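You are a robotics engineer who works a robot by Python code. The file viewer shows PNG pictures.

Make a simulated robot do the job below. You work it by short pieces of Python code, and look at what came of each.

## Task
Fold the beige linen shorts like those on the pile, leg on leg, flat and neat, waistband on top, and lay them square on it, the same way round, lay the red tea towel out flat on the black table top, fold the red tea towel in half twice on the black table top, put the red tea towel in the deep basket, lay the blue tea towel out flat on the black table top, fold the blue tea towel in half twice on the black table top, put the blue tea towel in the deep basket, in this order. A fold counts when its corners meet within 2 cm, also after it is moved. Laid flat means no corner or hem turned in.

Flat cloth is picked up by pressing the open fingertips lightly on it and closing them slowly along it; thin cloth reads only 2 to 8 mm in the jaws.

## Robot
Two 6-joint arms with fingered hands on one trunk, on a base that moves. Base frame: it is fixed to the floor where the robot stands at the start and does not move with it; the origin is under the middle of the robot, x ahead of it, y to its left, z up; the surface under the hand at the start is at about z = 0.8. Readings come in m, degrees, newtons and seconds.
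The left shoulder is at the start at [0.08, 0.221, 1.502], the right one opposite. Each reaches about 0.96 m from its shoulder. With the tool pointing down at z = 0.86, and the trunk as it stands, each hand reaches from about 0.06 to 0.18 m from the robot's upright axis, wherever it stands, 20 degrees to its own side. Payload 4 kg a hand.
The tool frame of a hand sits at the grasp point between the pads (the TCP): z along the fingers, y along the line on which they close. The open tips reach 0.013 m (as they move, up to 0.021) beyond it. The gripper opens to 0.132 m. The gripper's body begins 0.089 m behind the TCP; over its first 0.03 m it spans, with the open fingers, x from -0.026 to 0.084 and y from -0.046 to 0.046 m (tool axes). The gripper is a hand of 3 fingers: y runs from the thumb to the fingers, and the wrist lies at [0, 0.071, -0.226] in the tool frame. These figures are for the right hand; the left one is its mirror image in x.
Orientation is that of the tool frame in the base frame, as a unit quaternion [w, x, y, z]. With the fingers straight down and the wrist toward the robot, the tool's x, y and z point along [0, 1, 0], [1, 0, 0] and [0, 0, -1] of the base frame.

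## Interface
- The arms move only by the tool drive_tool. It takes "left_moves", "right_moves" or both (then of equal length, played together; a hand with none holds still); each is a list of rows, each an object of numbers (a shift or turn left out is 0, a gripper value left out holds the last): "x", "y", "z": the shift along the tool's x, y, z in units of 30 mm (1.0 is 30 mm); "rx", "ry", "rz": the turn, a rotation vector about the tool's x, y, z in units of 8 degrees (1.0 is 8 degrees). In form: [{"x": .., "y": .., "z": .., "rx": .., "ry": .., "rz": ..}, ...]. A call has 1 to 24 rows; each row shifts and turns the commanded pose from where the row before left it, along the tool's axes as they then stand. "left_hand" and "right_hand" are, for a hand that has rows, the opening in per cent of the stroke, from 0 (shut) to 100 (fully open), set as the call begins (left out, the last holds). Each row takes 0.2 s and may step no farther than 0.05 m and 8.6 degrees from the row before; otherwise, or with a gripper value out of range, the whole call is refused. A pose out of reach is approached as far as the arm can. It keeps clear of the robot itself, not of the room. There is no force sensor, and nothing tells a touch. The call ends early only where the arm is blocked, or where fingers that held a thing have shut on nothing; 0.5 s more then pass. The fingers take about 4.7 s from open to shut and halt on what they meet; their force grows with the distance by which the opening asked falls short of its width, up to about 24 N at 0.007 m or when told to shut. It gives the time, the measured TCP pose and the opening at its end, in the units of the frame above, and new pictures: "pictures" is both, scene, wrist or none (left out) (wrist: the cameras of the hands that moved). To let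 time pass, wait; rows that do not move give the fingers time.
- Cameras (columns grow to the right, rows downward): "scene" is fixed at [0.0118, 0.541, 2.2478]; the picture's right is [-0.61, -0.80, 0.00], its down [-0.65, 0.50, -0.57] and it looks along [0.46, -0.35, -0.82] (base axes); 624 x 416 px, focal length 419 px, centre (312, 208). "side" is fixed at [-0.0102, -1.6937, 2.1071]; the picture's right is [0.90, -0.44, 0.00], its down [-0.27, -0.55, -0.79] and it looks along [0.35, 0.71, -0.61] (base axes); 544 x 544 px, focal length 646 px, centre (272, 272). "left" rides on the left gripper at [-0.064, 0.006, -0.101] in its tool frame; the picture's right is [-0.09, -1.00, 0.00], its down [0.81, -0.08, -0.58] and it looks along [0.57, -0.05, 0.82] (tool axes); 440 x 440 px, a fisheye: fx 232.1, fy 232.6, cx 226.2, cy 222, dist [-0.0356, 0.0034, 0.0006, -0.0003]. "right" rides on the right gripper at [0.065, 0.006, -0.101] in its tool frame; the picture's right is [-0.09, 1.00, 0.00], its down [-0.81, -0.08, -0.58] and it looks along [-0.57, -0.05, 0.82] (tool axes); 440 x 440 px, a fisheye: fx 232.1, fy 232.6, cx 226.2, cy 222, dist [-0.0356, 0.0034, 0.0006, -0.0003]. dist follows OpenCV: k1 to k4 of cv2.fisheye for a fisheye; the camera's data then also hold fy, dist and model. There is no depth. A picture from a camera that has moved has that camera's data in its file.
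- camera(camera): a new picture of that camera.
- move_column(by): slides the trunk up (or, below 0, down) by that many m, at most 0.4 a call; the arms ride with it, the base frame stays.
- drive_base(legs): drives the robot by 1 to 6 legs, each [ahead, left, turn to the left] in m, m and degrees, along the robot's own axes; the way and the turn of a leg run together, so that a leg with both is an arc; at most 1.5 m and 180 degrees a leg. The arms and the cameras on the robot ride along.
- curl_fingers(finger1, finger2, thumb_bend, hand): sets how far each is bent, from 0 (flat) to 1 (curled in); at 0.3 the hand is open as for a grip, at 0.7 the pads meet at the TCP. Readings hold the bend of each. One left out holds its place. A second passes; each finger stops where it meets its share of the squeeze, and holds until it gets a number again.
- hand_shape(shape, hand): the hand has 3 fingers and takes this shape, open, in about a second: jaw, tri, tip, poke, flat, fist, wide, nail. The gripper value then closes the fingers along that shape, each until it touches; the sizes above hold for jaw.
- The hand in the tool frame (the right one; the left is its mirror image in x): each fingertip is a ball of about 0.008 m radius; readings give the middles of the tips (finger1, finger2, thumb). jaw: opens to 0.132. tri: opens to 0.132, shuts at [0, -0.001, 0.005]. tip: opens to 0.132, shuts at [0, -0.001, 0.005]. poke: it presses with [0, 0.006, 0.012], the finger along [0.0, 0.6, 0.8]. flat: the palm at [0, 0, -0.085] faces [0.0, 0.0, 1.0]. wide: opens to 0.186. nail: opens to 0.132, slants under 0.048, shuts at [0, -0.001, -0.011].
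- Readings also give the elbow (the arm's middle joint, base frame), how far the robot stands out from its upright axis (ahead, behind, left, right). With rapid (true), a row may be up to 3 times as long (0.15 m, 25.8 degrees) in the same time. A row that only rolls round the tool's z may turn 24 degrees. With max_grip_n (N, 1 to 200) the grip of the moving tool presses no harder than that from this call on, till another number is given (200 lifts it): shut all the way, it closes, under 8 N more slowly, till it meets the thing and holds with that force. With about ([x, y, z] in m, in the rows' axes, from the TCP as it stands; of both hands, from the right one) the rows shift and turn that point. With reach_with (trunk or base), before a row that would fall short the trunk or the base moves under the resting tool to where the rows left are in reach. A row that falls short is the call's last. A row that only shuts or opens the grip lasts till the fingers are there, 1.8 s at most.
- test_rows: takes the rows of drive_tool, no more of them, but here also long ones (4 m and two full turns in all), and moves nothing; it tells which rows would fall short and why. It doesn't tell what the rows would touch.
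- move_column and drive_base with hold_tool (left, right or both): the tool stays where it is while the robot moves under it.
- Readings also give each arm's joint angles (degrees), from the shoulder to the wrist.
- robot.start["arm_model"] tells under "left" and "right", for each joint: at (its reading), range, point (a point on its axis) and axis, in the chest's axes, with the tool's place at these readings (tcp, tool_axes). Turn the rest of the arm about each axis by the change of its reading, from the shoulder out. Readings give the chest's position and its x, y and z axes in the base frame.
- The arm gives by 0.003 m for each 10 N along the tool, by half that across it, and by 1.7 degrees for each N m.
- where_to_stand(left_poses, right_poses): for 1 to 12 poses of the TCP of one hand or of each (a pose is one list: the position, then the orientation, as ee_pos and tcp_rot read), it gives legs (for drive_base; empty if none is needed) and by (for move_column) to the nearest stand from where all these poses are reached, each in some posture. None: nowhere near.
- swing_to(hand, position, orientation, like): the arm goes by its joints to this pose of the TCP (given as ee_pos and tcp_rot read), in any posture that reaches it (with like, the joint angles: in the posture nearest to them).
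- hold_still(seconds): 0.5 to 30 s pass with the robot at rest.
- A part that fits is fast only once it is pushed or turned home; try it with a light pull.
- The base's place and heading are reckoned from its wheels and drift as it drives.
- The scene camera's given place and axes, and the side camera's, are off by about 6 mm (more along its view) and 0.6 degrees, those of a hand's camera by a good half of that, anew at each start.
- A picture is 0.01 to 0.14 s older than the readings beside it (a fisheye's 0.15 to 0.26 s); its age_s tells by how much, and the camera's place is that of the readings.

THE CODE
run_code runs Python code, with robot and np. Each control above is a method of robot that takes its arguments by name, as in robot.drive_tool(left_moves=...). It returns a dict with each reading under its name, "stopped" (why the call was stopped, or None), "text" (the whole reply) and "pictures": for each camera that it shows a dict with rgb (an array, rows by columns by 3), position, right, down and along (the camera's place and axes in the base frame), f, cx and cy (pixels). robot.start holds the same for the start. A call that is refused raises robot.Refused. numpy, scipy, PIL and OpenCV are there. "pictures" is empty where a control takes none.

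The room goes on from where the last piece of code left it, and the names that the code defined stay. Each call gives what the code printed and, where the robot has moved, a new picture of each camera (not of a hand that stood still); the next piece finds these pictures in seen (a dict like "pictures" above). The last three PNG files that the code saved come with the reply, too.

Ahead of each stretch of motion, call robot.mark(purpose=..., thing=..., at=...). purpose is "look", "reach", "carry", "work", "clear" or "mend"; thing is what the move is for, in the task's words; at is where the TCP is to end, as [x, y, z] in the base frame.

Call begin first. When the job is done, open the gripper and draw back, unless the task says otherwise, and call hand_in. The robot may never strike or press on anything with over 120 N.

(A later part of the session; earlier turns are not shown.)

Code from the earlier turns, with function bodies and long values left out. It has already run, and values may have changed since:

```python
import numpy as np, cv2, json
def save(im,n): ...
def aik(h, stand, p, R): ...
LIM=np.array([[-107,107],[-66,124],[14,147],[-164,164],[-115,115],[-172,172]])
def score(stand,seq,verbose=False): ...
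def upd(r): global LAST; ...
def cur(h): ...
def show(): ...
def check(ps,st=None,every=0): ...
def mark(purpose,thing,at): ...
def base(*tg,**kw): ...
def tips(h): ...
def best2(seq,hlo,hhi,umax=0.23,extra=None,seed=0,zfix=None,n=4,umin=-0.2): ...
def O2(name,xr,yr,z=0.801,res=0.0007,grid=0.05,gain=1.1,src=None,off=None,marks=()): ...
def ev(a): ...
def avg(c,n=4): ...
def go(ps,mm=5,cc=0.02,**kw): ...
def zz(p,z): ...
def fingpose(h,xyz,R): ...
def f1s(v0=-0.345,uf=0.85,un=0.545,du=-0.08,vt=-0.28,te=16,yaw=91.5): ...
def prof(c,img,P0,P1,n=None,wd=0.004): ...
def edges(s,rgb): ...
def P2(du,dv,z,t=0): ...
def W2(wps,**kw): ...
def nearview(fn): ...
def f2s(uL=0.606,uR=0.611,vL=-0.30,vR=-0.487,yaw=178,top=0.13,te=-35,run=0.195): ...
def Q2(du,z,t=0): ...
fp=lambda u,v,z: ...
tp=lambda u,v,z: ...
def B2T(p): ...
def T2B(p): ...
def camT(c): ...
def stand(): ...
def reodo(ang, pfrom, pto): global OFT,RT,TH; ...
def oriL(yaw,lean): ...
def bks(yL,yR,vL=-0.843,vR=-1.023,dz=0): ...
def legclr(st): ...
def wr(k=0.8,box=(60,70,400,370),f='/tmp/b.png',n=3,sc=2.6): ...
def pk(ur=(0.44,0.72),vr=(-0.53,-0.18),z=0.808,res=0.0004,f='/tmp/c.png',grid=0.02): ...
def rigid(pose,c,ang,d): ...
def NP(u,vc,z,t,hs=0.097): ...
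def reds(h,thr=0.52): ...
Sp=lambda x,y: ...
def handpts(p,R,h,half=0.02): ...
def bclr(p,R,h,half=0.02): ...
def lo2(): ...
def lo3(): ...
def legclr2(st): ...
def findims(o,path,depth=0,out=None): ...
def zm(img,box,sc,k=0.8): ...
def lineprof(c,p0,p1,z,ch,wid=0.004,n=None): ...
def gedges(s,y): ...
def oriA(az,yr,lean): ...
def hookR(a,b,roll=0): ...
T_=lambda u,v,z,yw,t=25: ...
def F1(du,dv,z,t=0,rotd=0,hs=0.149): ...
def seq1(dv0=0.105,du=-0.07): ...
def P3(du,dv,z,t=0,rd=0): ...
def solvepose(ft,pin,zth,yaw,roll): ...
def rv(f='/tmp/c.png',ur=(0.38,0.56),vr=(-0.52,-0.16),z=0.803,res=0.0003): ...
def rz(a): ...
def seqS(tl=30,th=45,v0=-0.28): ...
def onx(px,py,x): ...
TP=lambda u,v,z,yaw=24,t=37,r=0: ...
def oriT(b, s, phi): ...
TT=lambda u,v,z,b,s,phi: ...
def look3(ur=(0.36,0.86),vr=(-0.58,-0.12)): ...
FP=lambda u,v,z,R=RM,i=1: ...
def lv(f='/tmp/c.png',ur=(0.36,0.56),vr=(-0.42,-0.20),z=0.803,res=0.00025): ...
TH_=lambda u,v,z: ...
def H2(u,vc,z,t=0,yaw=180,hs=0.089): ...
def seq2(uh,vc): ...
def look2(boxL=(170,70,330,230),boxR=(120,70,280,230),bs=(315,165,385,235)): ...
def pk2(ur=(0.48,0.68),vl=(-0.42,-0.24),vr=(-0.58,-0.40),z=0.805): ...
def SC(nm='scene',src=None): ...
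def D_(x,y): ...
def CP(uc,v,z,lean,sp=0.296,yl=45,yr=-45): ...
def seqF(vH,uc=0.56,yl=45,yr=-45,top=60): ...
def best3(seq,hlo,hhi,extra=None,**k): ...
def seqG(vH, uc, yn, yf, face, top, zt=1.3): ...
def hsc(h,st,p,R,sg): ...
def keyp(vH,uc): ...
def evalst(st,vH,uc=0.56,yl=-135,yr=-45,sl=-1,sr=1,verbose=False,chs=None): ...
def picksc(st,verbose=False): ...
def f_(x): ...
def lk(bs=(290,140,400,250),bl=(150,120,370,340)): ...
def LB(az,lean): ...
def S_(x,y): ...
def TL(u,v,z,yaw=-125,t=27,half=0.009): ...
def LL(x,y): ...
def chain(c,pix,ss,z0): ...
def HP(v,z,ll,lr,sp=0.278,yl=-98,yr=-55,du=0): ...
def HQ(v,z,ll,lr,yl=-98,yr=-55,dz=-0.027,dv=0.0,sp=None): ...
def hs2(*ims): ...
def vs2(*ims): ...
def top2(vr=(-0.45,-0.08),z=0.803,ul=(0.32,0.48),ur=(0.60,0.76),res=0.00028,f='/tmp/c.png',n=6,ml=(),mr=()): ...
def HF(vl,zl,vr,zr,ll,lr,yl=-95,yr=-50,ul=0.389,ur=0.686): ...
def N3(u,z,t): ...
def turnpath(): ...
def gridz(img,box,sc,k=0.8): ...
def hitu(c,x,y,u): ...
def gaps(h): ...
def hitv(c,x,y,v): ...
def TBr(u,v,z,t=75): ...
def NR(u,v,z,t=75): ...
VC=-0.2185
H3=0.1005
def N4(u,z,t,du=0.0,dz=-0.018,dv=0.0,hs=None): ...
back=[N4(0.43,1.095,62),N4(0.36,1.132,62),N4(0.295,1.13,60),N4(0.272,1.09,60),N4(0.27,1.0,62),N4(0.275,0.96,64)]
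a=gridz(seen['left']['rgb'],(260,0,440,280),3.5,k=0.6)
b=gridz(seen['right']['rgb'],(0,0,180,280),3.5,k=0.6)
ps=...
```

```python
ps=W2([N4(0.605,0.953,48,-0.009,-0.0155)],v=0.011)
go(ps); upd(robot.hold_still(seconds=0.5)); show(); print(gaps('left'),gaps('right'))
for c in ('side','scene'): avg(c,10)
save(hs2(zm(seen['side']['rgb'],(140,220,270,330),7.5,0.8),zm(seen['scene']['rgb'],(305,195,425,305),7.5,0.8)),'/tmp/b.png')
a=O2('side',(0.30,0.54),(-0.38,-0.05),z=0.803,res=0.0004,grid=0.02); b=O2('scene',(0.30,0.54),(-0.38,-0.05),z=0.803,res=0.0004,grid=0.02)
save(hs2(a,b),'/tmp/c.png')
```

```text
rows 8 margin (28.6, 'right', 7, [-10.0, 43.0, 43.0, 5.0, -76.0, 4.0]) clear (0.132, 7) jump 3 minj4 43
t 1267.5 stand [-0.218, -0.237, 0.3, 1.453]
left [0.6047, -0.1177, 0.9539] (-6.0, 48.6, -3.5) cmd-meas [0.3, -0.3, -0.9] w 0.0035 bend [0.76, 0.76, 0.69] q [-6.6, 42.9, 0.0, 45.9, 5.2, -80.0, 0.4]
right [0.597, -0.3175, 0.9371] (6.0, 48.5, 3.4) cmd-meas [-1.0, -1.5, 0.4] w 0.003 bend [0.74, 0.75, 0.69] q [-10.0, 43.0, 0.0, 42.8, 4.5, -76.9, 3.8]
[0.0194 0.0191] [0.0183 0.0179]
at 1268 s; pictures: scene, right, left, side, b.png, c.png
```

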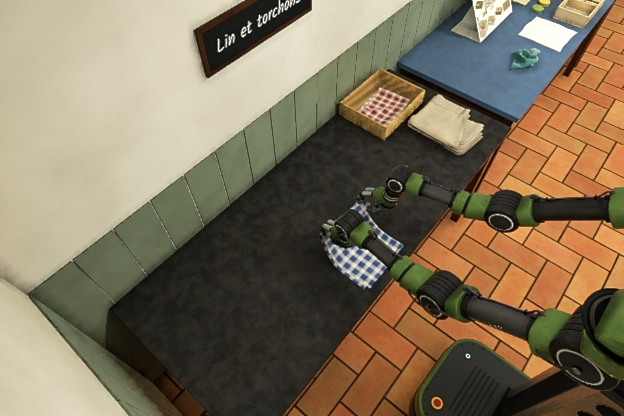

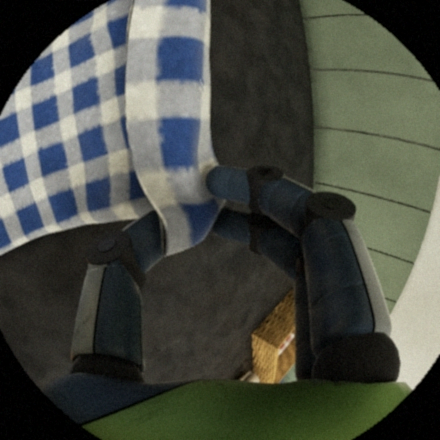

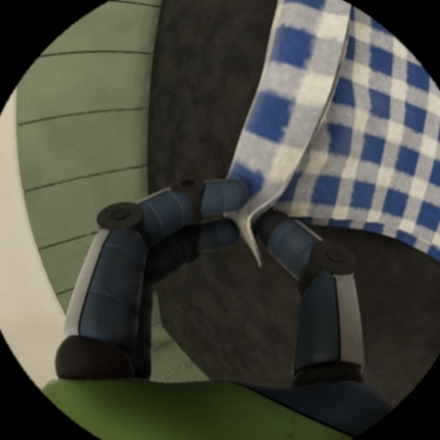

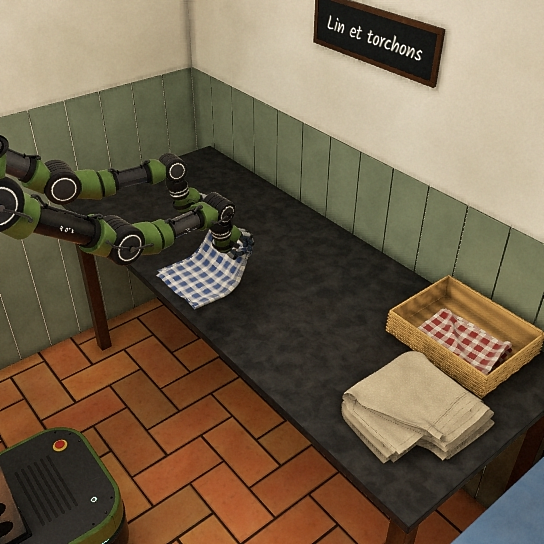

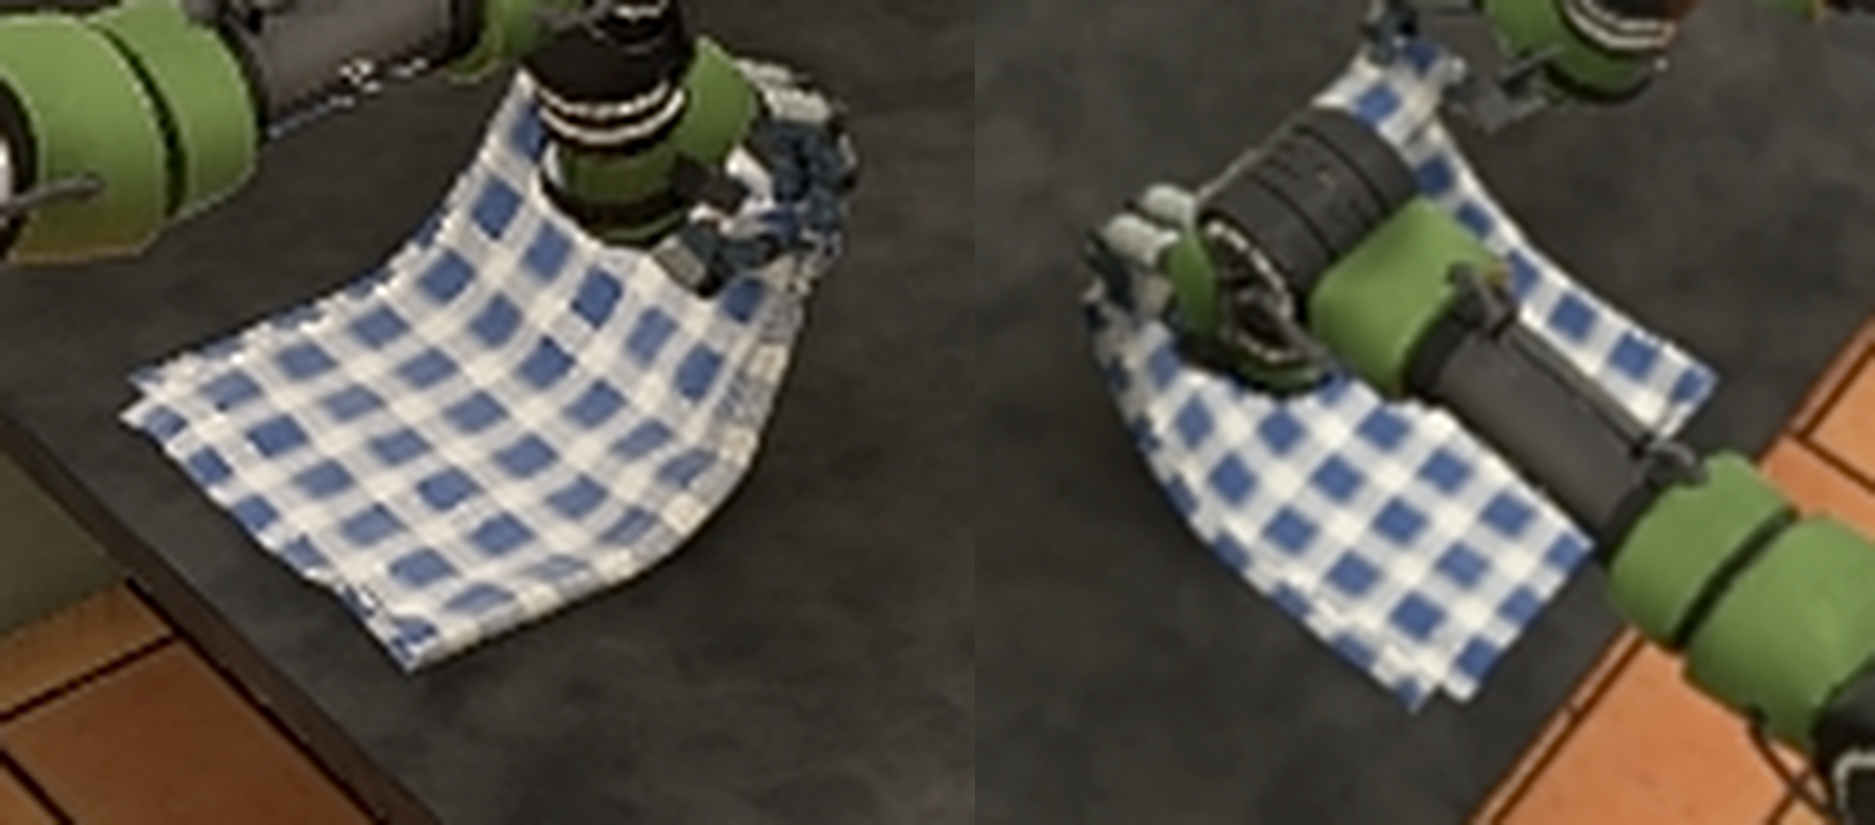

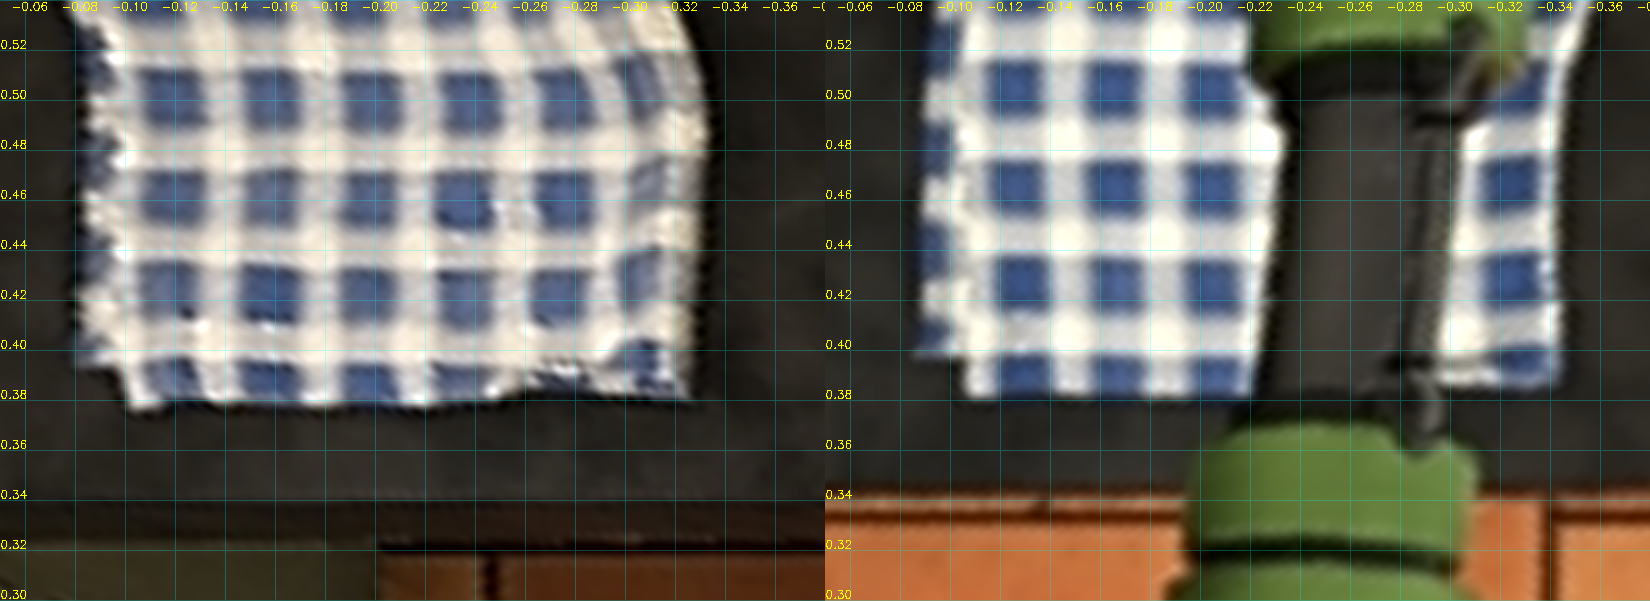

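```python
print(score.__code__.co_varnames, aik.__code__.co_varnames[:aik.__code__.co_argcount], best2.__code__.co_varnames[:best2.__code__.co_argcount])
print(robot.start['text'][:3000])
```

```text
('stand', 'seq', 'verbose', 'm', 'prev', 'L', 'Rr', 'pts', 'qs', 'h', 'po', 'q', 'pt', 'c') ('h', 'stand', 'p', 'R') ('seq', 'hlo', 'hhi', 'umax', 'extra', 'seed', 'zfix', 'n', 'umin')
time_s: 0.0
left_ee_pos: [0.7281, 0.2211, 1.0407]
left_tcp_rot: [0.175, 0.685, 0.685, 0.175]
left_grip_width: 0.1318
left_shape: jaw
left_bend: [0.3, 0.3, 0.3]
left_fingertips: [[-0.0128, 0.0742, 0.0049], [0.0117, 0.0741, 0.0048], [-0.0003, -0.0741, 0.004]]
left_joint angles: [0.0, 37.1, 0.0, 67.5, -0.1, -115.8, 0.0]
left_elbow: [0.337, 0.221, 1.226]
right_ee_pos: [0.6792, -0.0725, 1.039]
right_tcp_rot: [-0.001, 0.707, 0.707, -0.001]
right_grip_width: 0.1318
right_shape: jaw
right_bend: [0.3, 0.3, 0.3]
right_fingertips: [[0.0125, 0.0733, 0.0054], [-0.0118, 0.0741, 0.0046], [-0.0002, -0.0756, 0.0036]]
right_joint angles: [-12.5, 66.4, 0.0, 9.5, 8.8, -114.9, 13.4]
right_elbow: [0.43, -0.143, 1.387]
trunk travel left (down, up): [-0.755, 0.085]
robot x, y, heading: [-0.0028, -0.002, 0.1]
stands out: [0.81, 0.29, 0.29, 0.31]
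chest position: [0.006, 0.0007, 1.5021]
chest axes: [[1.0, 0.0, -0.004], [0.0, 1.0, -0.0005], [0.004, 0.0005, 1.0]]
at 1268 s; pictures: none, as the robot has not moved
```

```python
for ch in (1.453,1.52,1.58):
    for d in (0.35,0.42,0.5,0.58,0.66,0.72,0.78,0.84):
        st=(0.0,-0.2185,0.0,ch); best=None
        for t in range(40,-50,-4):
            try:
                s=score(st,[NP(d,VC,0.825,t,H3)])
            except Exception as e:
                s=-99
            s=s[0] if isinstance(s,tuple) else s
            if s>3: best=(t,round(float(s),1))
        print(ch,d,best)
```

```text
1.453 0.35 (20, 6.4)
1.453 0.42 (20, 4.5)
1.453 0.5 (20, 5.2)
1.453 0.58 (12, 4.4)
1.453 0.66 (20, 10.2)
1.453 0.72 (36, 8.1)
1.453 0.78 None
1.453 0.84 None
1.52 0.35 (8, 5.0)
1.52 0.42 (8, 4.9)
1.52 0.5 (-4, 5.1)
1.52 0.58 (12, 7.2)
1.52 0.66 (32, 4.8)
1.52 0.72 None
1.52 0.78 None
1.52 0.84 None
1.58 0.35 (-12, 3.1)
1.58 0.42 (-8, 5.1)
1.58 0.5 (8, 7.7)
1.58 0.58 (28, 8.0)
1.58 0.66 None
1.58 0.72 None
1.58 0.78 None
1.58 0.84 None
at 1268 s; pictures: none, as the robot has not moved
```

```python
st0=stand(); 
for ub in (-0.05,-0.03,0.0):
    st=(ub,st0[1],st0[2],1.453)
    dx=ub-st0[0]
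    seq=[N4(0.69,1.14,62),N4(0.64,1.108,62),N4(0.50,1.05,64),N4(0.385,0.955,62),N4(0.44,0.955,52),N4(0.53,0.91,36),N4(0.60,0.828,22,-0.018,0),N4(0.66,0.835,27,0,0)]
    print(ub,[round(float(np.ravel(score(st,[p]))[0]),1) for p in seq])
print(check(W2([N4(0.56,1.05,54),N4(0.69-0.19,1.14,62)],v=0.02)))
```

```text
-0.05 [11.7, 12.6, 20.3, 19.7, 20.8, 8.7, 15.4, -1.4]
-0.03 [10.0, 11.3, 17.4, 17.9, 21.4, 8.1, 13.2, 10.9]
0.0 [7.7, 9.7, 13.4, 15.6, 19.4, 7.4, 10.7, 19.3]
rows 13 margin (9.8, 'left', 12, [-9.0, 23.0, 104.0, 3.0, -105.0, 4.0]) clear (0.132, 12) jump 8 minj4 46
(9.8, 0.132, np.float64(7.511326914238708))
at 1268 s; pictures: none, as the robot has not moved
```

```python
mark('mend','blue tea towel: lay the lower half the other way round',[0.69,-0.118,1.14])
ps=W2([N4(0.555,1.05,55,-0.004,-0.017),N4(0.50,1.14,63)],v=0.02)
go(ps)
st0=stand()
base((-0.03,st0[1],0.3)); upd(robot.hold_still(seconds=0.5)); show(); print(gaps('left'),gaps('right'))
for c in ('side','scene','left','right'): avg(c,5)
save(hs2(zm(seen['side']['rgb'],(190,140,320,300),5.5,0.8),zm(seen['scene']['rgb'],(270,160,400,285),7,0.8)),'/tmp/c.png')
```

```text
rows 13 margin (11.0, 'left', 12, [-9.0, 23.0, 105.0, 3.0, -104.0, 3.0]) clear (0.132, 12) jump 8 minj4 47
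legs [[0.1885, -0.001, 0.0]] -> [-0.03, -0.231, 0.3, 1.453]
t 1274.2 stand [-0.03, -0.231, 0.3, 1.453]
left [0.6854, -0.1148, 1.1407] (-7.0, 63.2, -1.6) cmd-meas [1.4, 0.0, -0.6] w 0.0034 bend [0.76, 0.76, 0.69] q [-8.6, 23.1, 0.0, 105.7, 2.9, -105.2, 3.5]
right [0.6872, -0.3151, 1.1219] (7.3, 63.1, 1.6) cmd-meas [1.5, -0.1, -0.6] w 0.003 bend [0.74, 0.75, 0.69] q [-13.0, 22.8, 0.0, 102.6, 0.9, -101.9, 6.9]
[0.0194 0.0191] [0.0183 0.0179]
at 1276 s; pictures: scene, right, left, side, c.png
```

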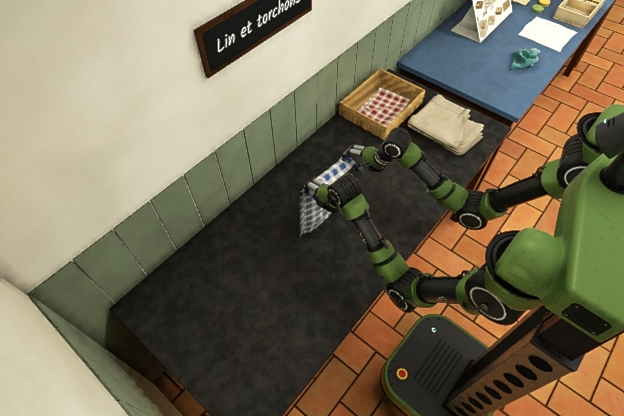

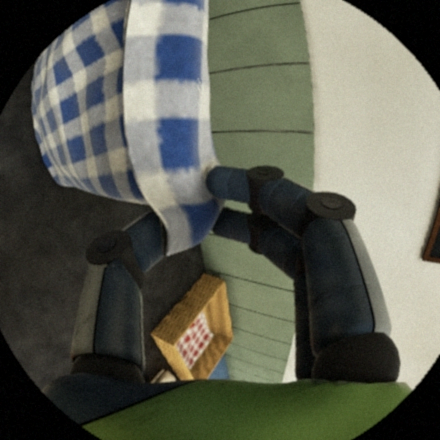

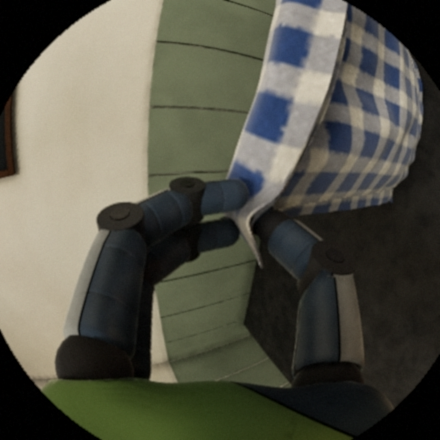

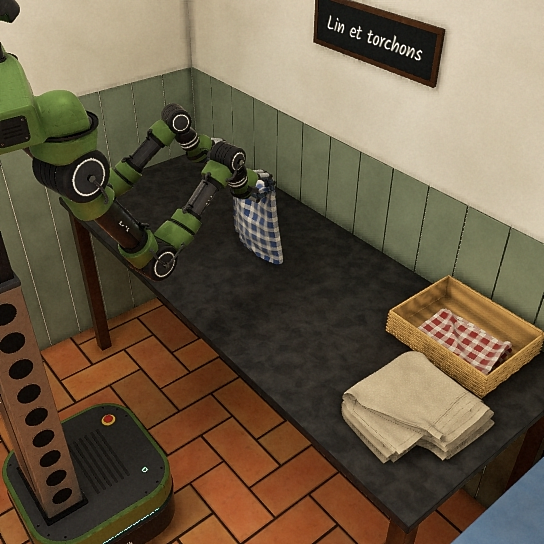

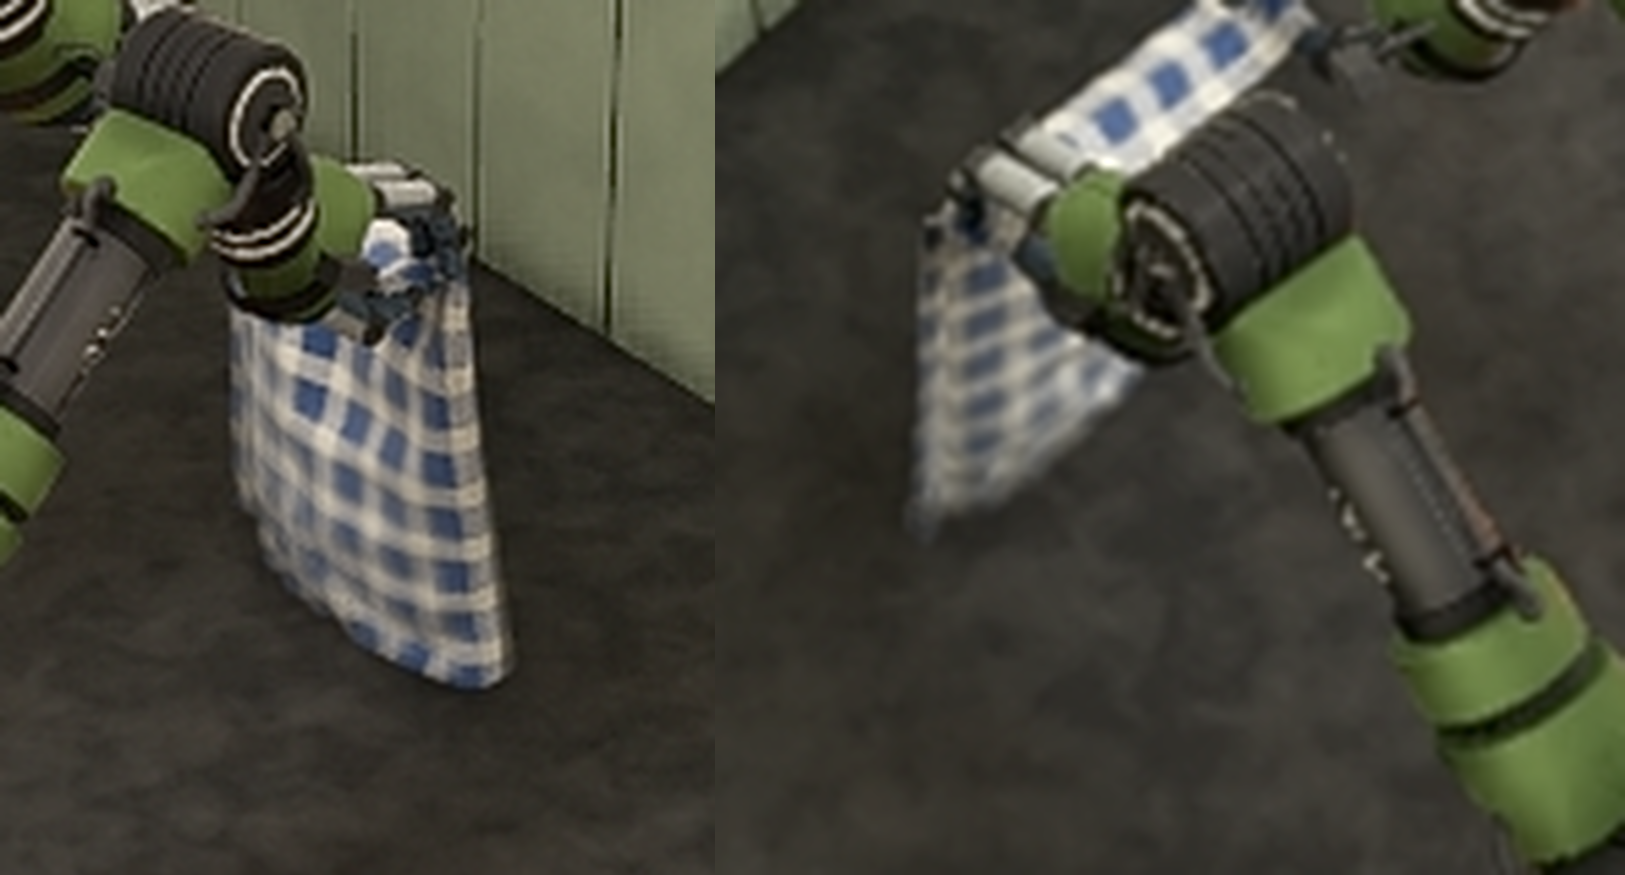

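```python
VC=-0.215
upd(robot.hold_still(seconds=1.0))
mark('work','second fold of the blue tea towel: lay the lower half',[0.385,-0.115,0.955])
ps=W2([N4(0.68,1.121,63),N4(0.635,1.107,63,0.001),N4(0.58,1.088,64,0.002),N4(0.50,1.05,64,0.004,-0.0175),N4(0.42,0.99,63,0.005,-0.017),N4(0.385,0.955,62,0.006,-0.017)],v=0.016)
go(ps); upd(robot.hold_still(seconds=0.5)); show(); print(gaps('left'),gaps('right'))
for c in ('side','scene'): avg(c,10)
save(hs2(zm(seen['side']['rgb'],(140,205,270,315),7.5,0.8),zm(seen['scene']['rgb'],(305,185,425,295),7.5,0.8)),'/tmp/b.png')
a=O2('side',(0.44,0.68),(-0.38,-0.05),z=0.803,res=0.0004,grid=0.02); b=O2('scene',(0.44,0.68),(-0.38,-0.05),z=0.803,res=0.0004,grid=0.02)
save(hs2(a,b),'/tmp/c.png')
```

```text
rows 25 margin (11.9, 'left', 0, [-9.0, 22.0, 105.0, 3.0, -103.0, 4.0]) clear (0.132, 24) jump 3 minj4 102
t 1286.0 stand [-0.03, -0.231, 0.3, 1.453]
left [0.3844, -0.1141, 0.9549] (-7.0, 62.6, -1.7) cmd-meas [0.6, -0.4, 0.1] w 0.0034 bend [0.76, 0.76, 0.69] q [-22.0, -30.7, 0.0, 128.8, -2.4, -75.3, 15.7]
right [0.3897, -0.3153, 0.9388] (7.2, 62.7, 1.7) cmd-meas [1.3, -0.2, -0.8] w 0.003 bend [0.74, 0.75, 0.69] q [-31.6, -27.2, 0.0, 124.0, -6.3, -74.8, 25.8]
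[0.0194 0.0191] [0.0183 0.0179]
at 1286 s; pictures: scene, right, left, side, b.png, c.png
```

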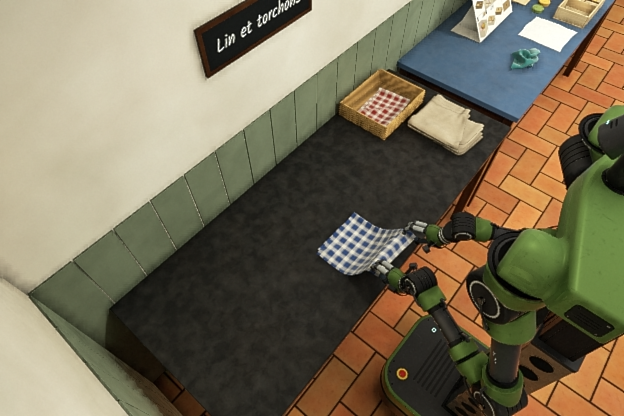

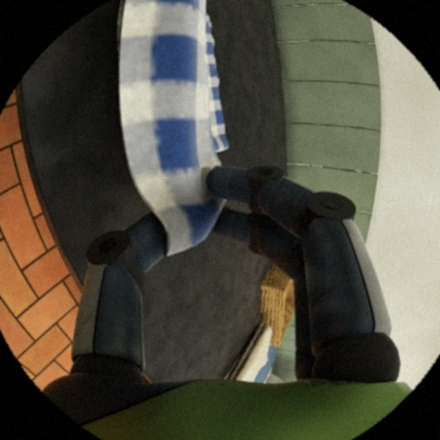

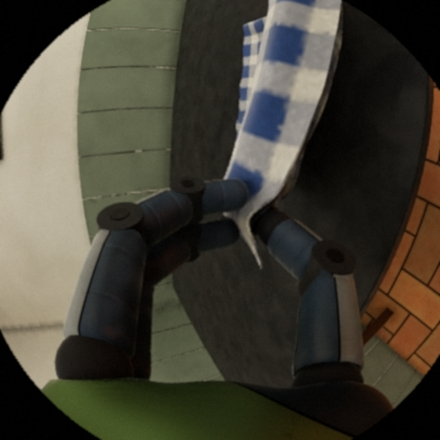

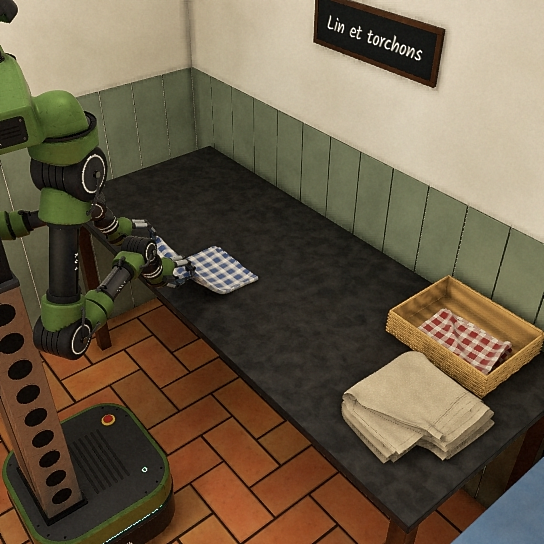

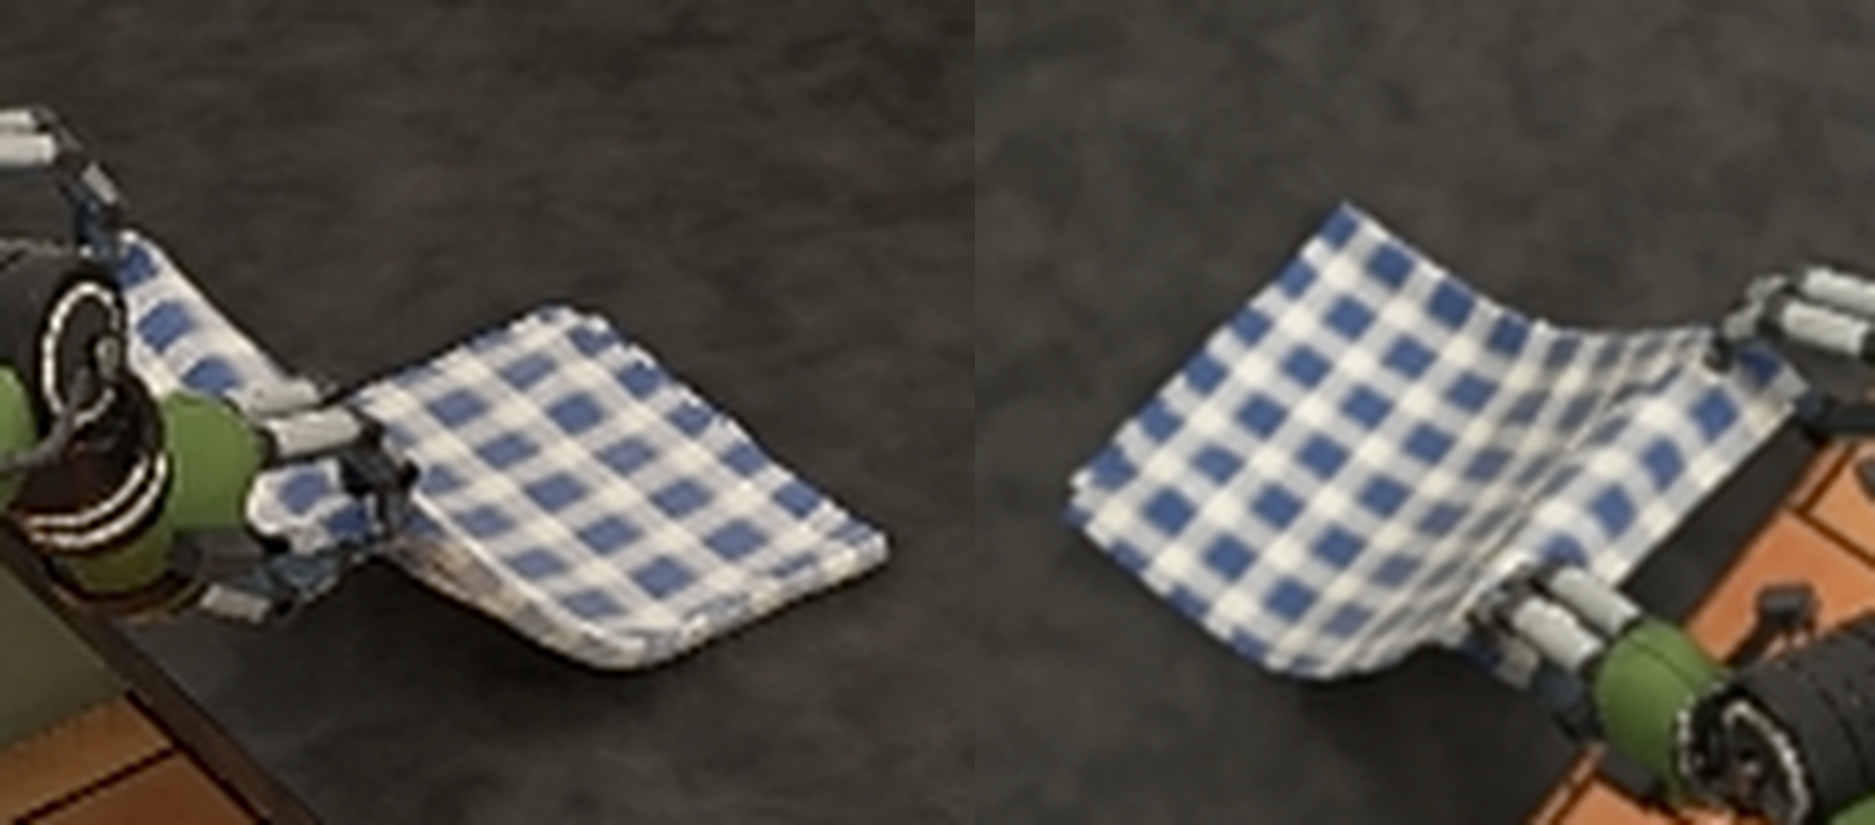

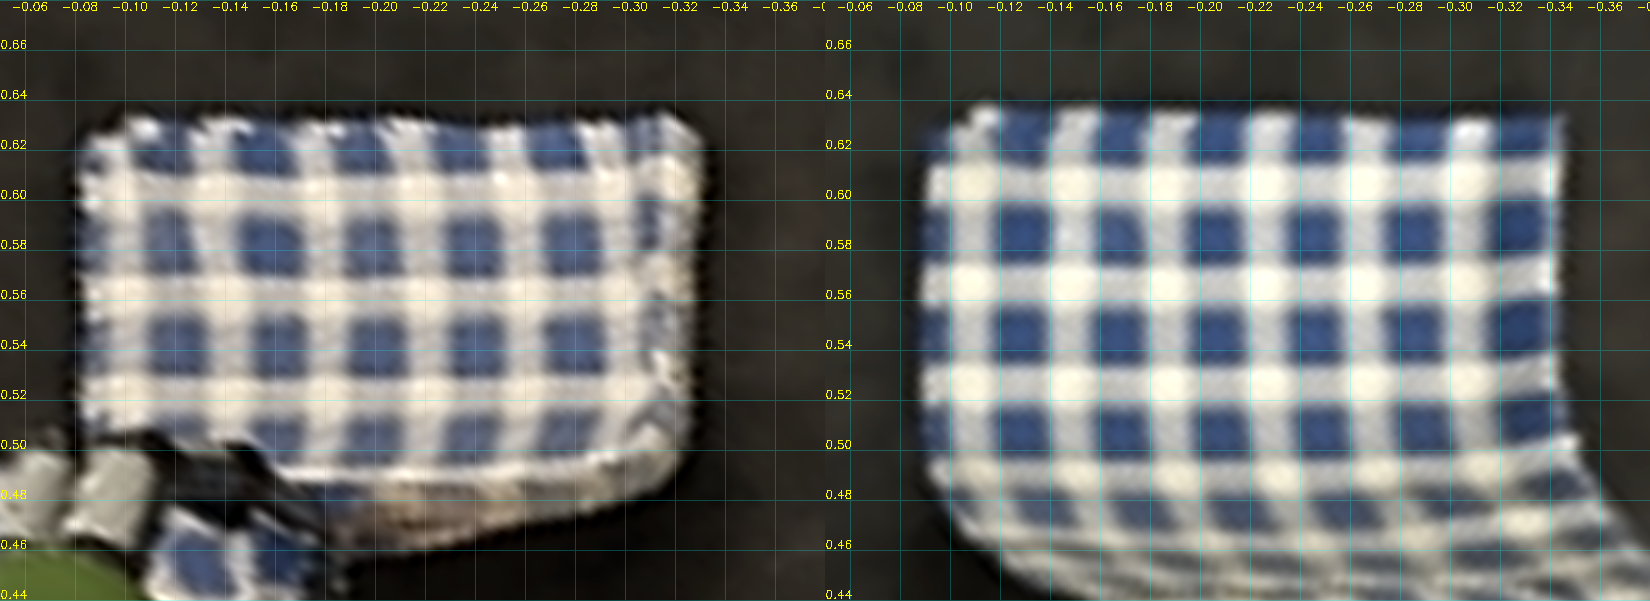

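```python
mark('work','second fold of the blue tea towel: fold over',[0.55,-0.115,0.885])
ps=W2([N4(0.42,0.958,56,0.003,-0.018),N4(0.458,0.952,50,-0.002,-0.018),N4(0.505,0.927,43,-0.008,-0.016),N4(0.545,0.888,36,-0.012,-0.013)],v=0.012)
go(ps); upd(robot.hold_still(seconds=0.5)); show(); print(gaps('left'),gaps('right'))
for c in ('side','scene','left','right'): avg(c,8)
save(hs2(zm(seen['side']['rgb'],(165,210,275,310),8.2,0.8),zm(seen['scene']['rgb'],(300,190,400,285),8.6,0.8)),'/tmp/b.png')
a=O2('left',(0.54,0.68),(-0.22,-0.06),z=0.803,res=0.0002,grid=0.02); b=O2('right',(0.54,0.68),(-0.37,-0.21),z=0.803,res=0.0002,grid=0.02)
save(hs2(a,b),'/tmp/c.png')
```

```text
rows 17 margin (11.9, 'left', 13, [-11.0, 2.0, 101.0, 6.0, -103.0, 7.0]) clear (0.132, 16) jump 4 minj4 93
t 1290.4 stand [-0.03, -0.231, 0.3, 1.453]
left [0.5446, -0.1148, 0.8881] (-4.7, 36.7, -5.1) cmd-meas [0.4, 0.3, -0.1] w 0.0034 bend [0.77, 0.76, 0.69] q [-9.6, 6.9, 0.0, 93.8, 6.8, -103.5, 5.9]
right [0.5321, -0.315, 0.8756] (4.9, 36.7, 5.2) cmd-meas [0.9, -0.5, -0.6] w 0.003 bend [0.74, 0.75, 0.69] q [-14.8, 6.0, 0.0, 92.8, 7.1, -100.8, 11.0]
[0.0194 0.0191] [0.0183 0.0179]
at 1290 s; pictures: scene, right, left, side, b.png, c.png
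```

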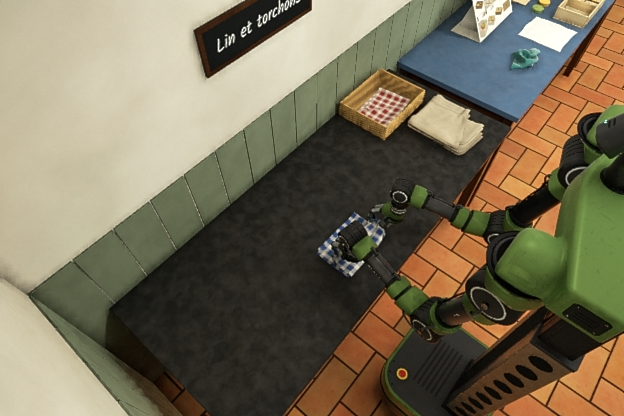

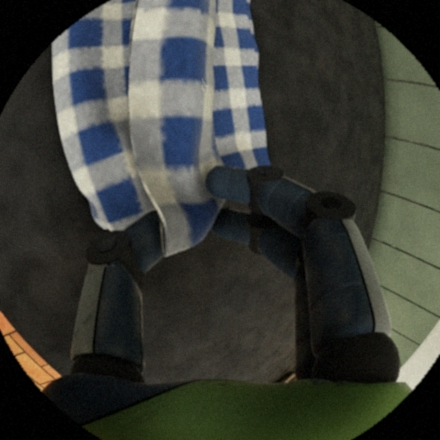

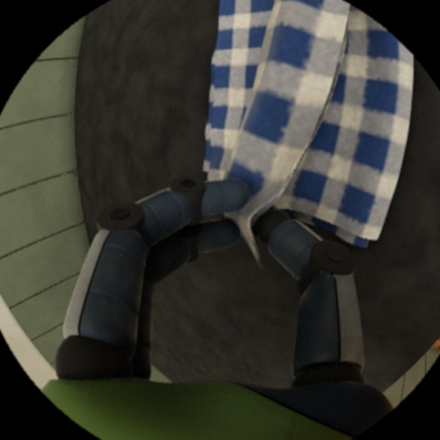

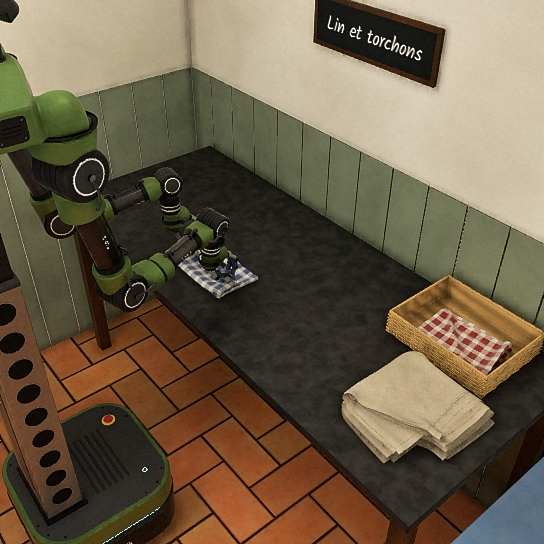

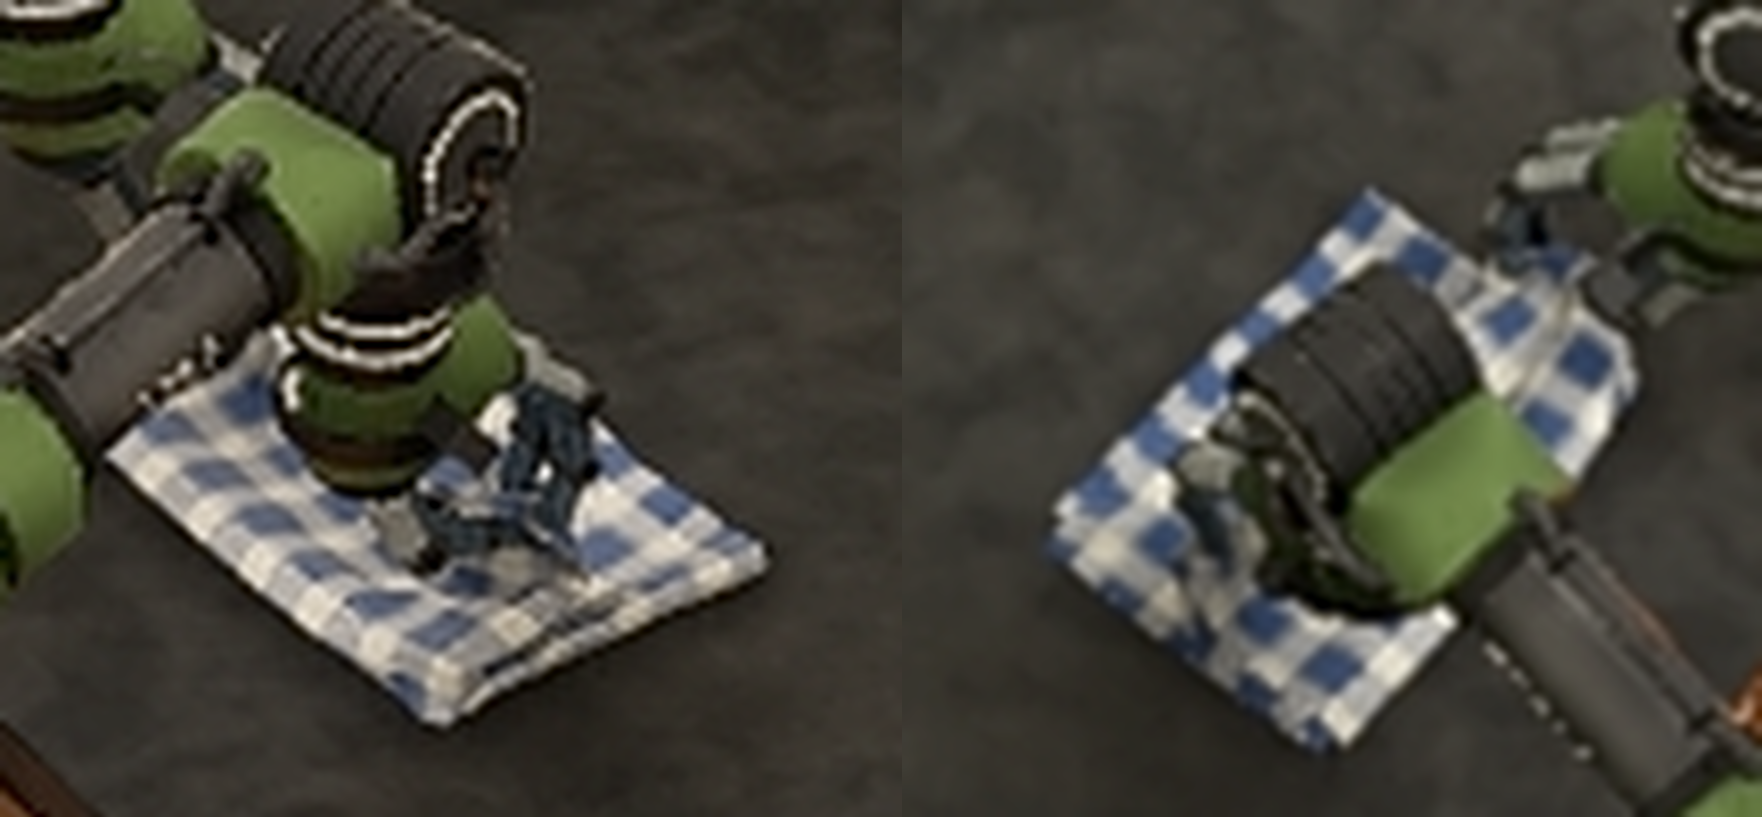

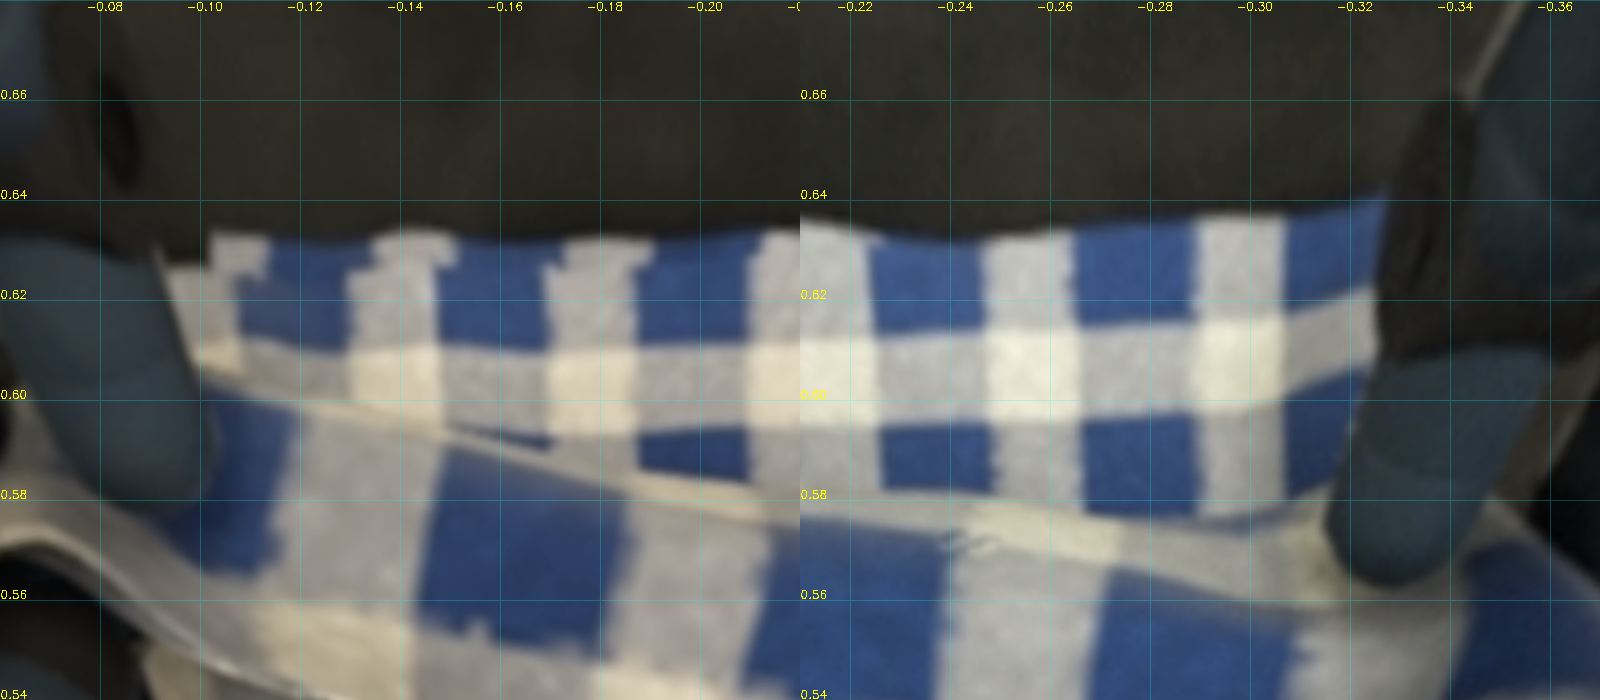

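```python
def thumb_off(h):
    p,R=cur(h); return R.T@(tips(h)[2]-p)
OFL=thumb_off('left'); OFR=thumb_off('right'); print(OFL,OFR)
def BL(u,v,z,t=25):
    R=NP(0.5,VC,0.9,t,H3)[0][1]; return (np.array([u,v,z])-R@OFL,R)
def BR(u,v,z,t=25):
    R=NP(0.5,VC,0.9,t,H3)[1][1]; return (np.array([u,v,z])-R@OFR,R)
print(tips('left')[2],tips('right')[2])
ps=W2([(BL(0.566,-0.098,0.848,29),BR(0.551,-0.297,0.840,29)),(BL(0.585,-0.090,0.824,25),BR(0.568,-0.287,0.826,25))],v=0.010)
go(ps); show(); print(tips('left')[2],tips('right')[2],gaps('left'),gaps('right'))
for c in ('side','scene','left','right'): avg(c,8)
save(hs2(zm(seen['side']['rgb'],(165,210,275,310),8.2,0.8),zm(seen['scene']['rgb'],(300,190,400,285),8.6,0.8)),'/tmp/b.png')
a=O2('left',(0.44,0.68),(-0.24,-0.04),z=0.806,res=0.00027,grid=0.02); b=O2('right',(0.44,0.68),(-0.37,-0.17),z=0.806,res=0.00027,grid=0.02)
save(hs2(a,b),'/tmp/c.png')
```

```text
[-0.0006 -0.0142  0.006 ] [-2.50527313e-18 -1.16000000e-02  5.20000000e-03]
[ 0.53664788 -0.11618941  0.87497707] [ 0.52583486 -0.31426584  0.86458408]
rows 10 margin (11.0, 'left', 4, [-7.0, 14.0, 81.0, 8.0, -104.0, 3.0]) clear (0.13, 8) jump 4 minj4 66
t 1293.0 stand [-0.03, -0.231, 0.3, 1.453]
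left [0.5954, -0.0885, 0.8355] (-3.5, 25.5, -6.5) cmd-meas [0.0, -0.1, -0.2] w 0.0035 bend [0.77, 0.76, 0.69] q [-4.9, 22.0, 0.0, 65.9, 7.5, -102.3, 1.0]
right [0.5756, -0.2869, 0.836] (3.6, 25.6, 6.8) cmd-meas [0.7, -0.8, -0.4] w 0.003 bend [0.74, 0.75, 0.69] q [-15.3, 21.2, 0.0, 67.2, 10.2, -101.1, 11.7]
[ 0.5850205  -0.08988685  0.82416325] [ 0.56728675 -0.28616897  0.82640642] [0.0194 0.0191] [0.0183 0.0179]
at 1293 s; pictures: scene, right, left, side, b.png, c.png
```

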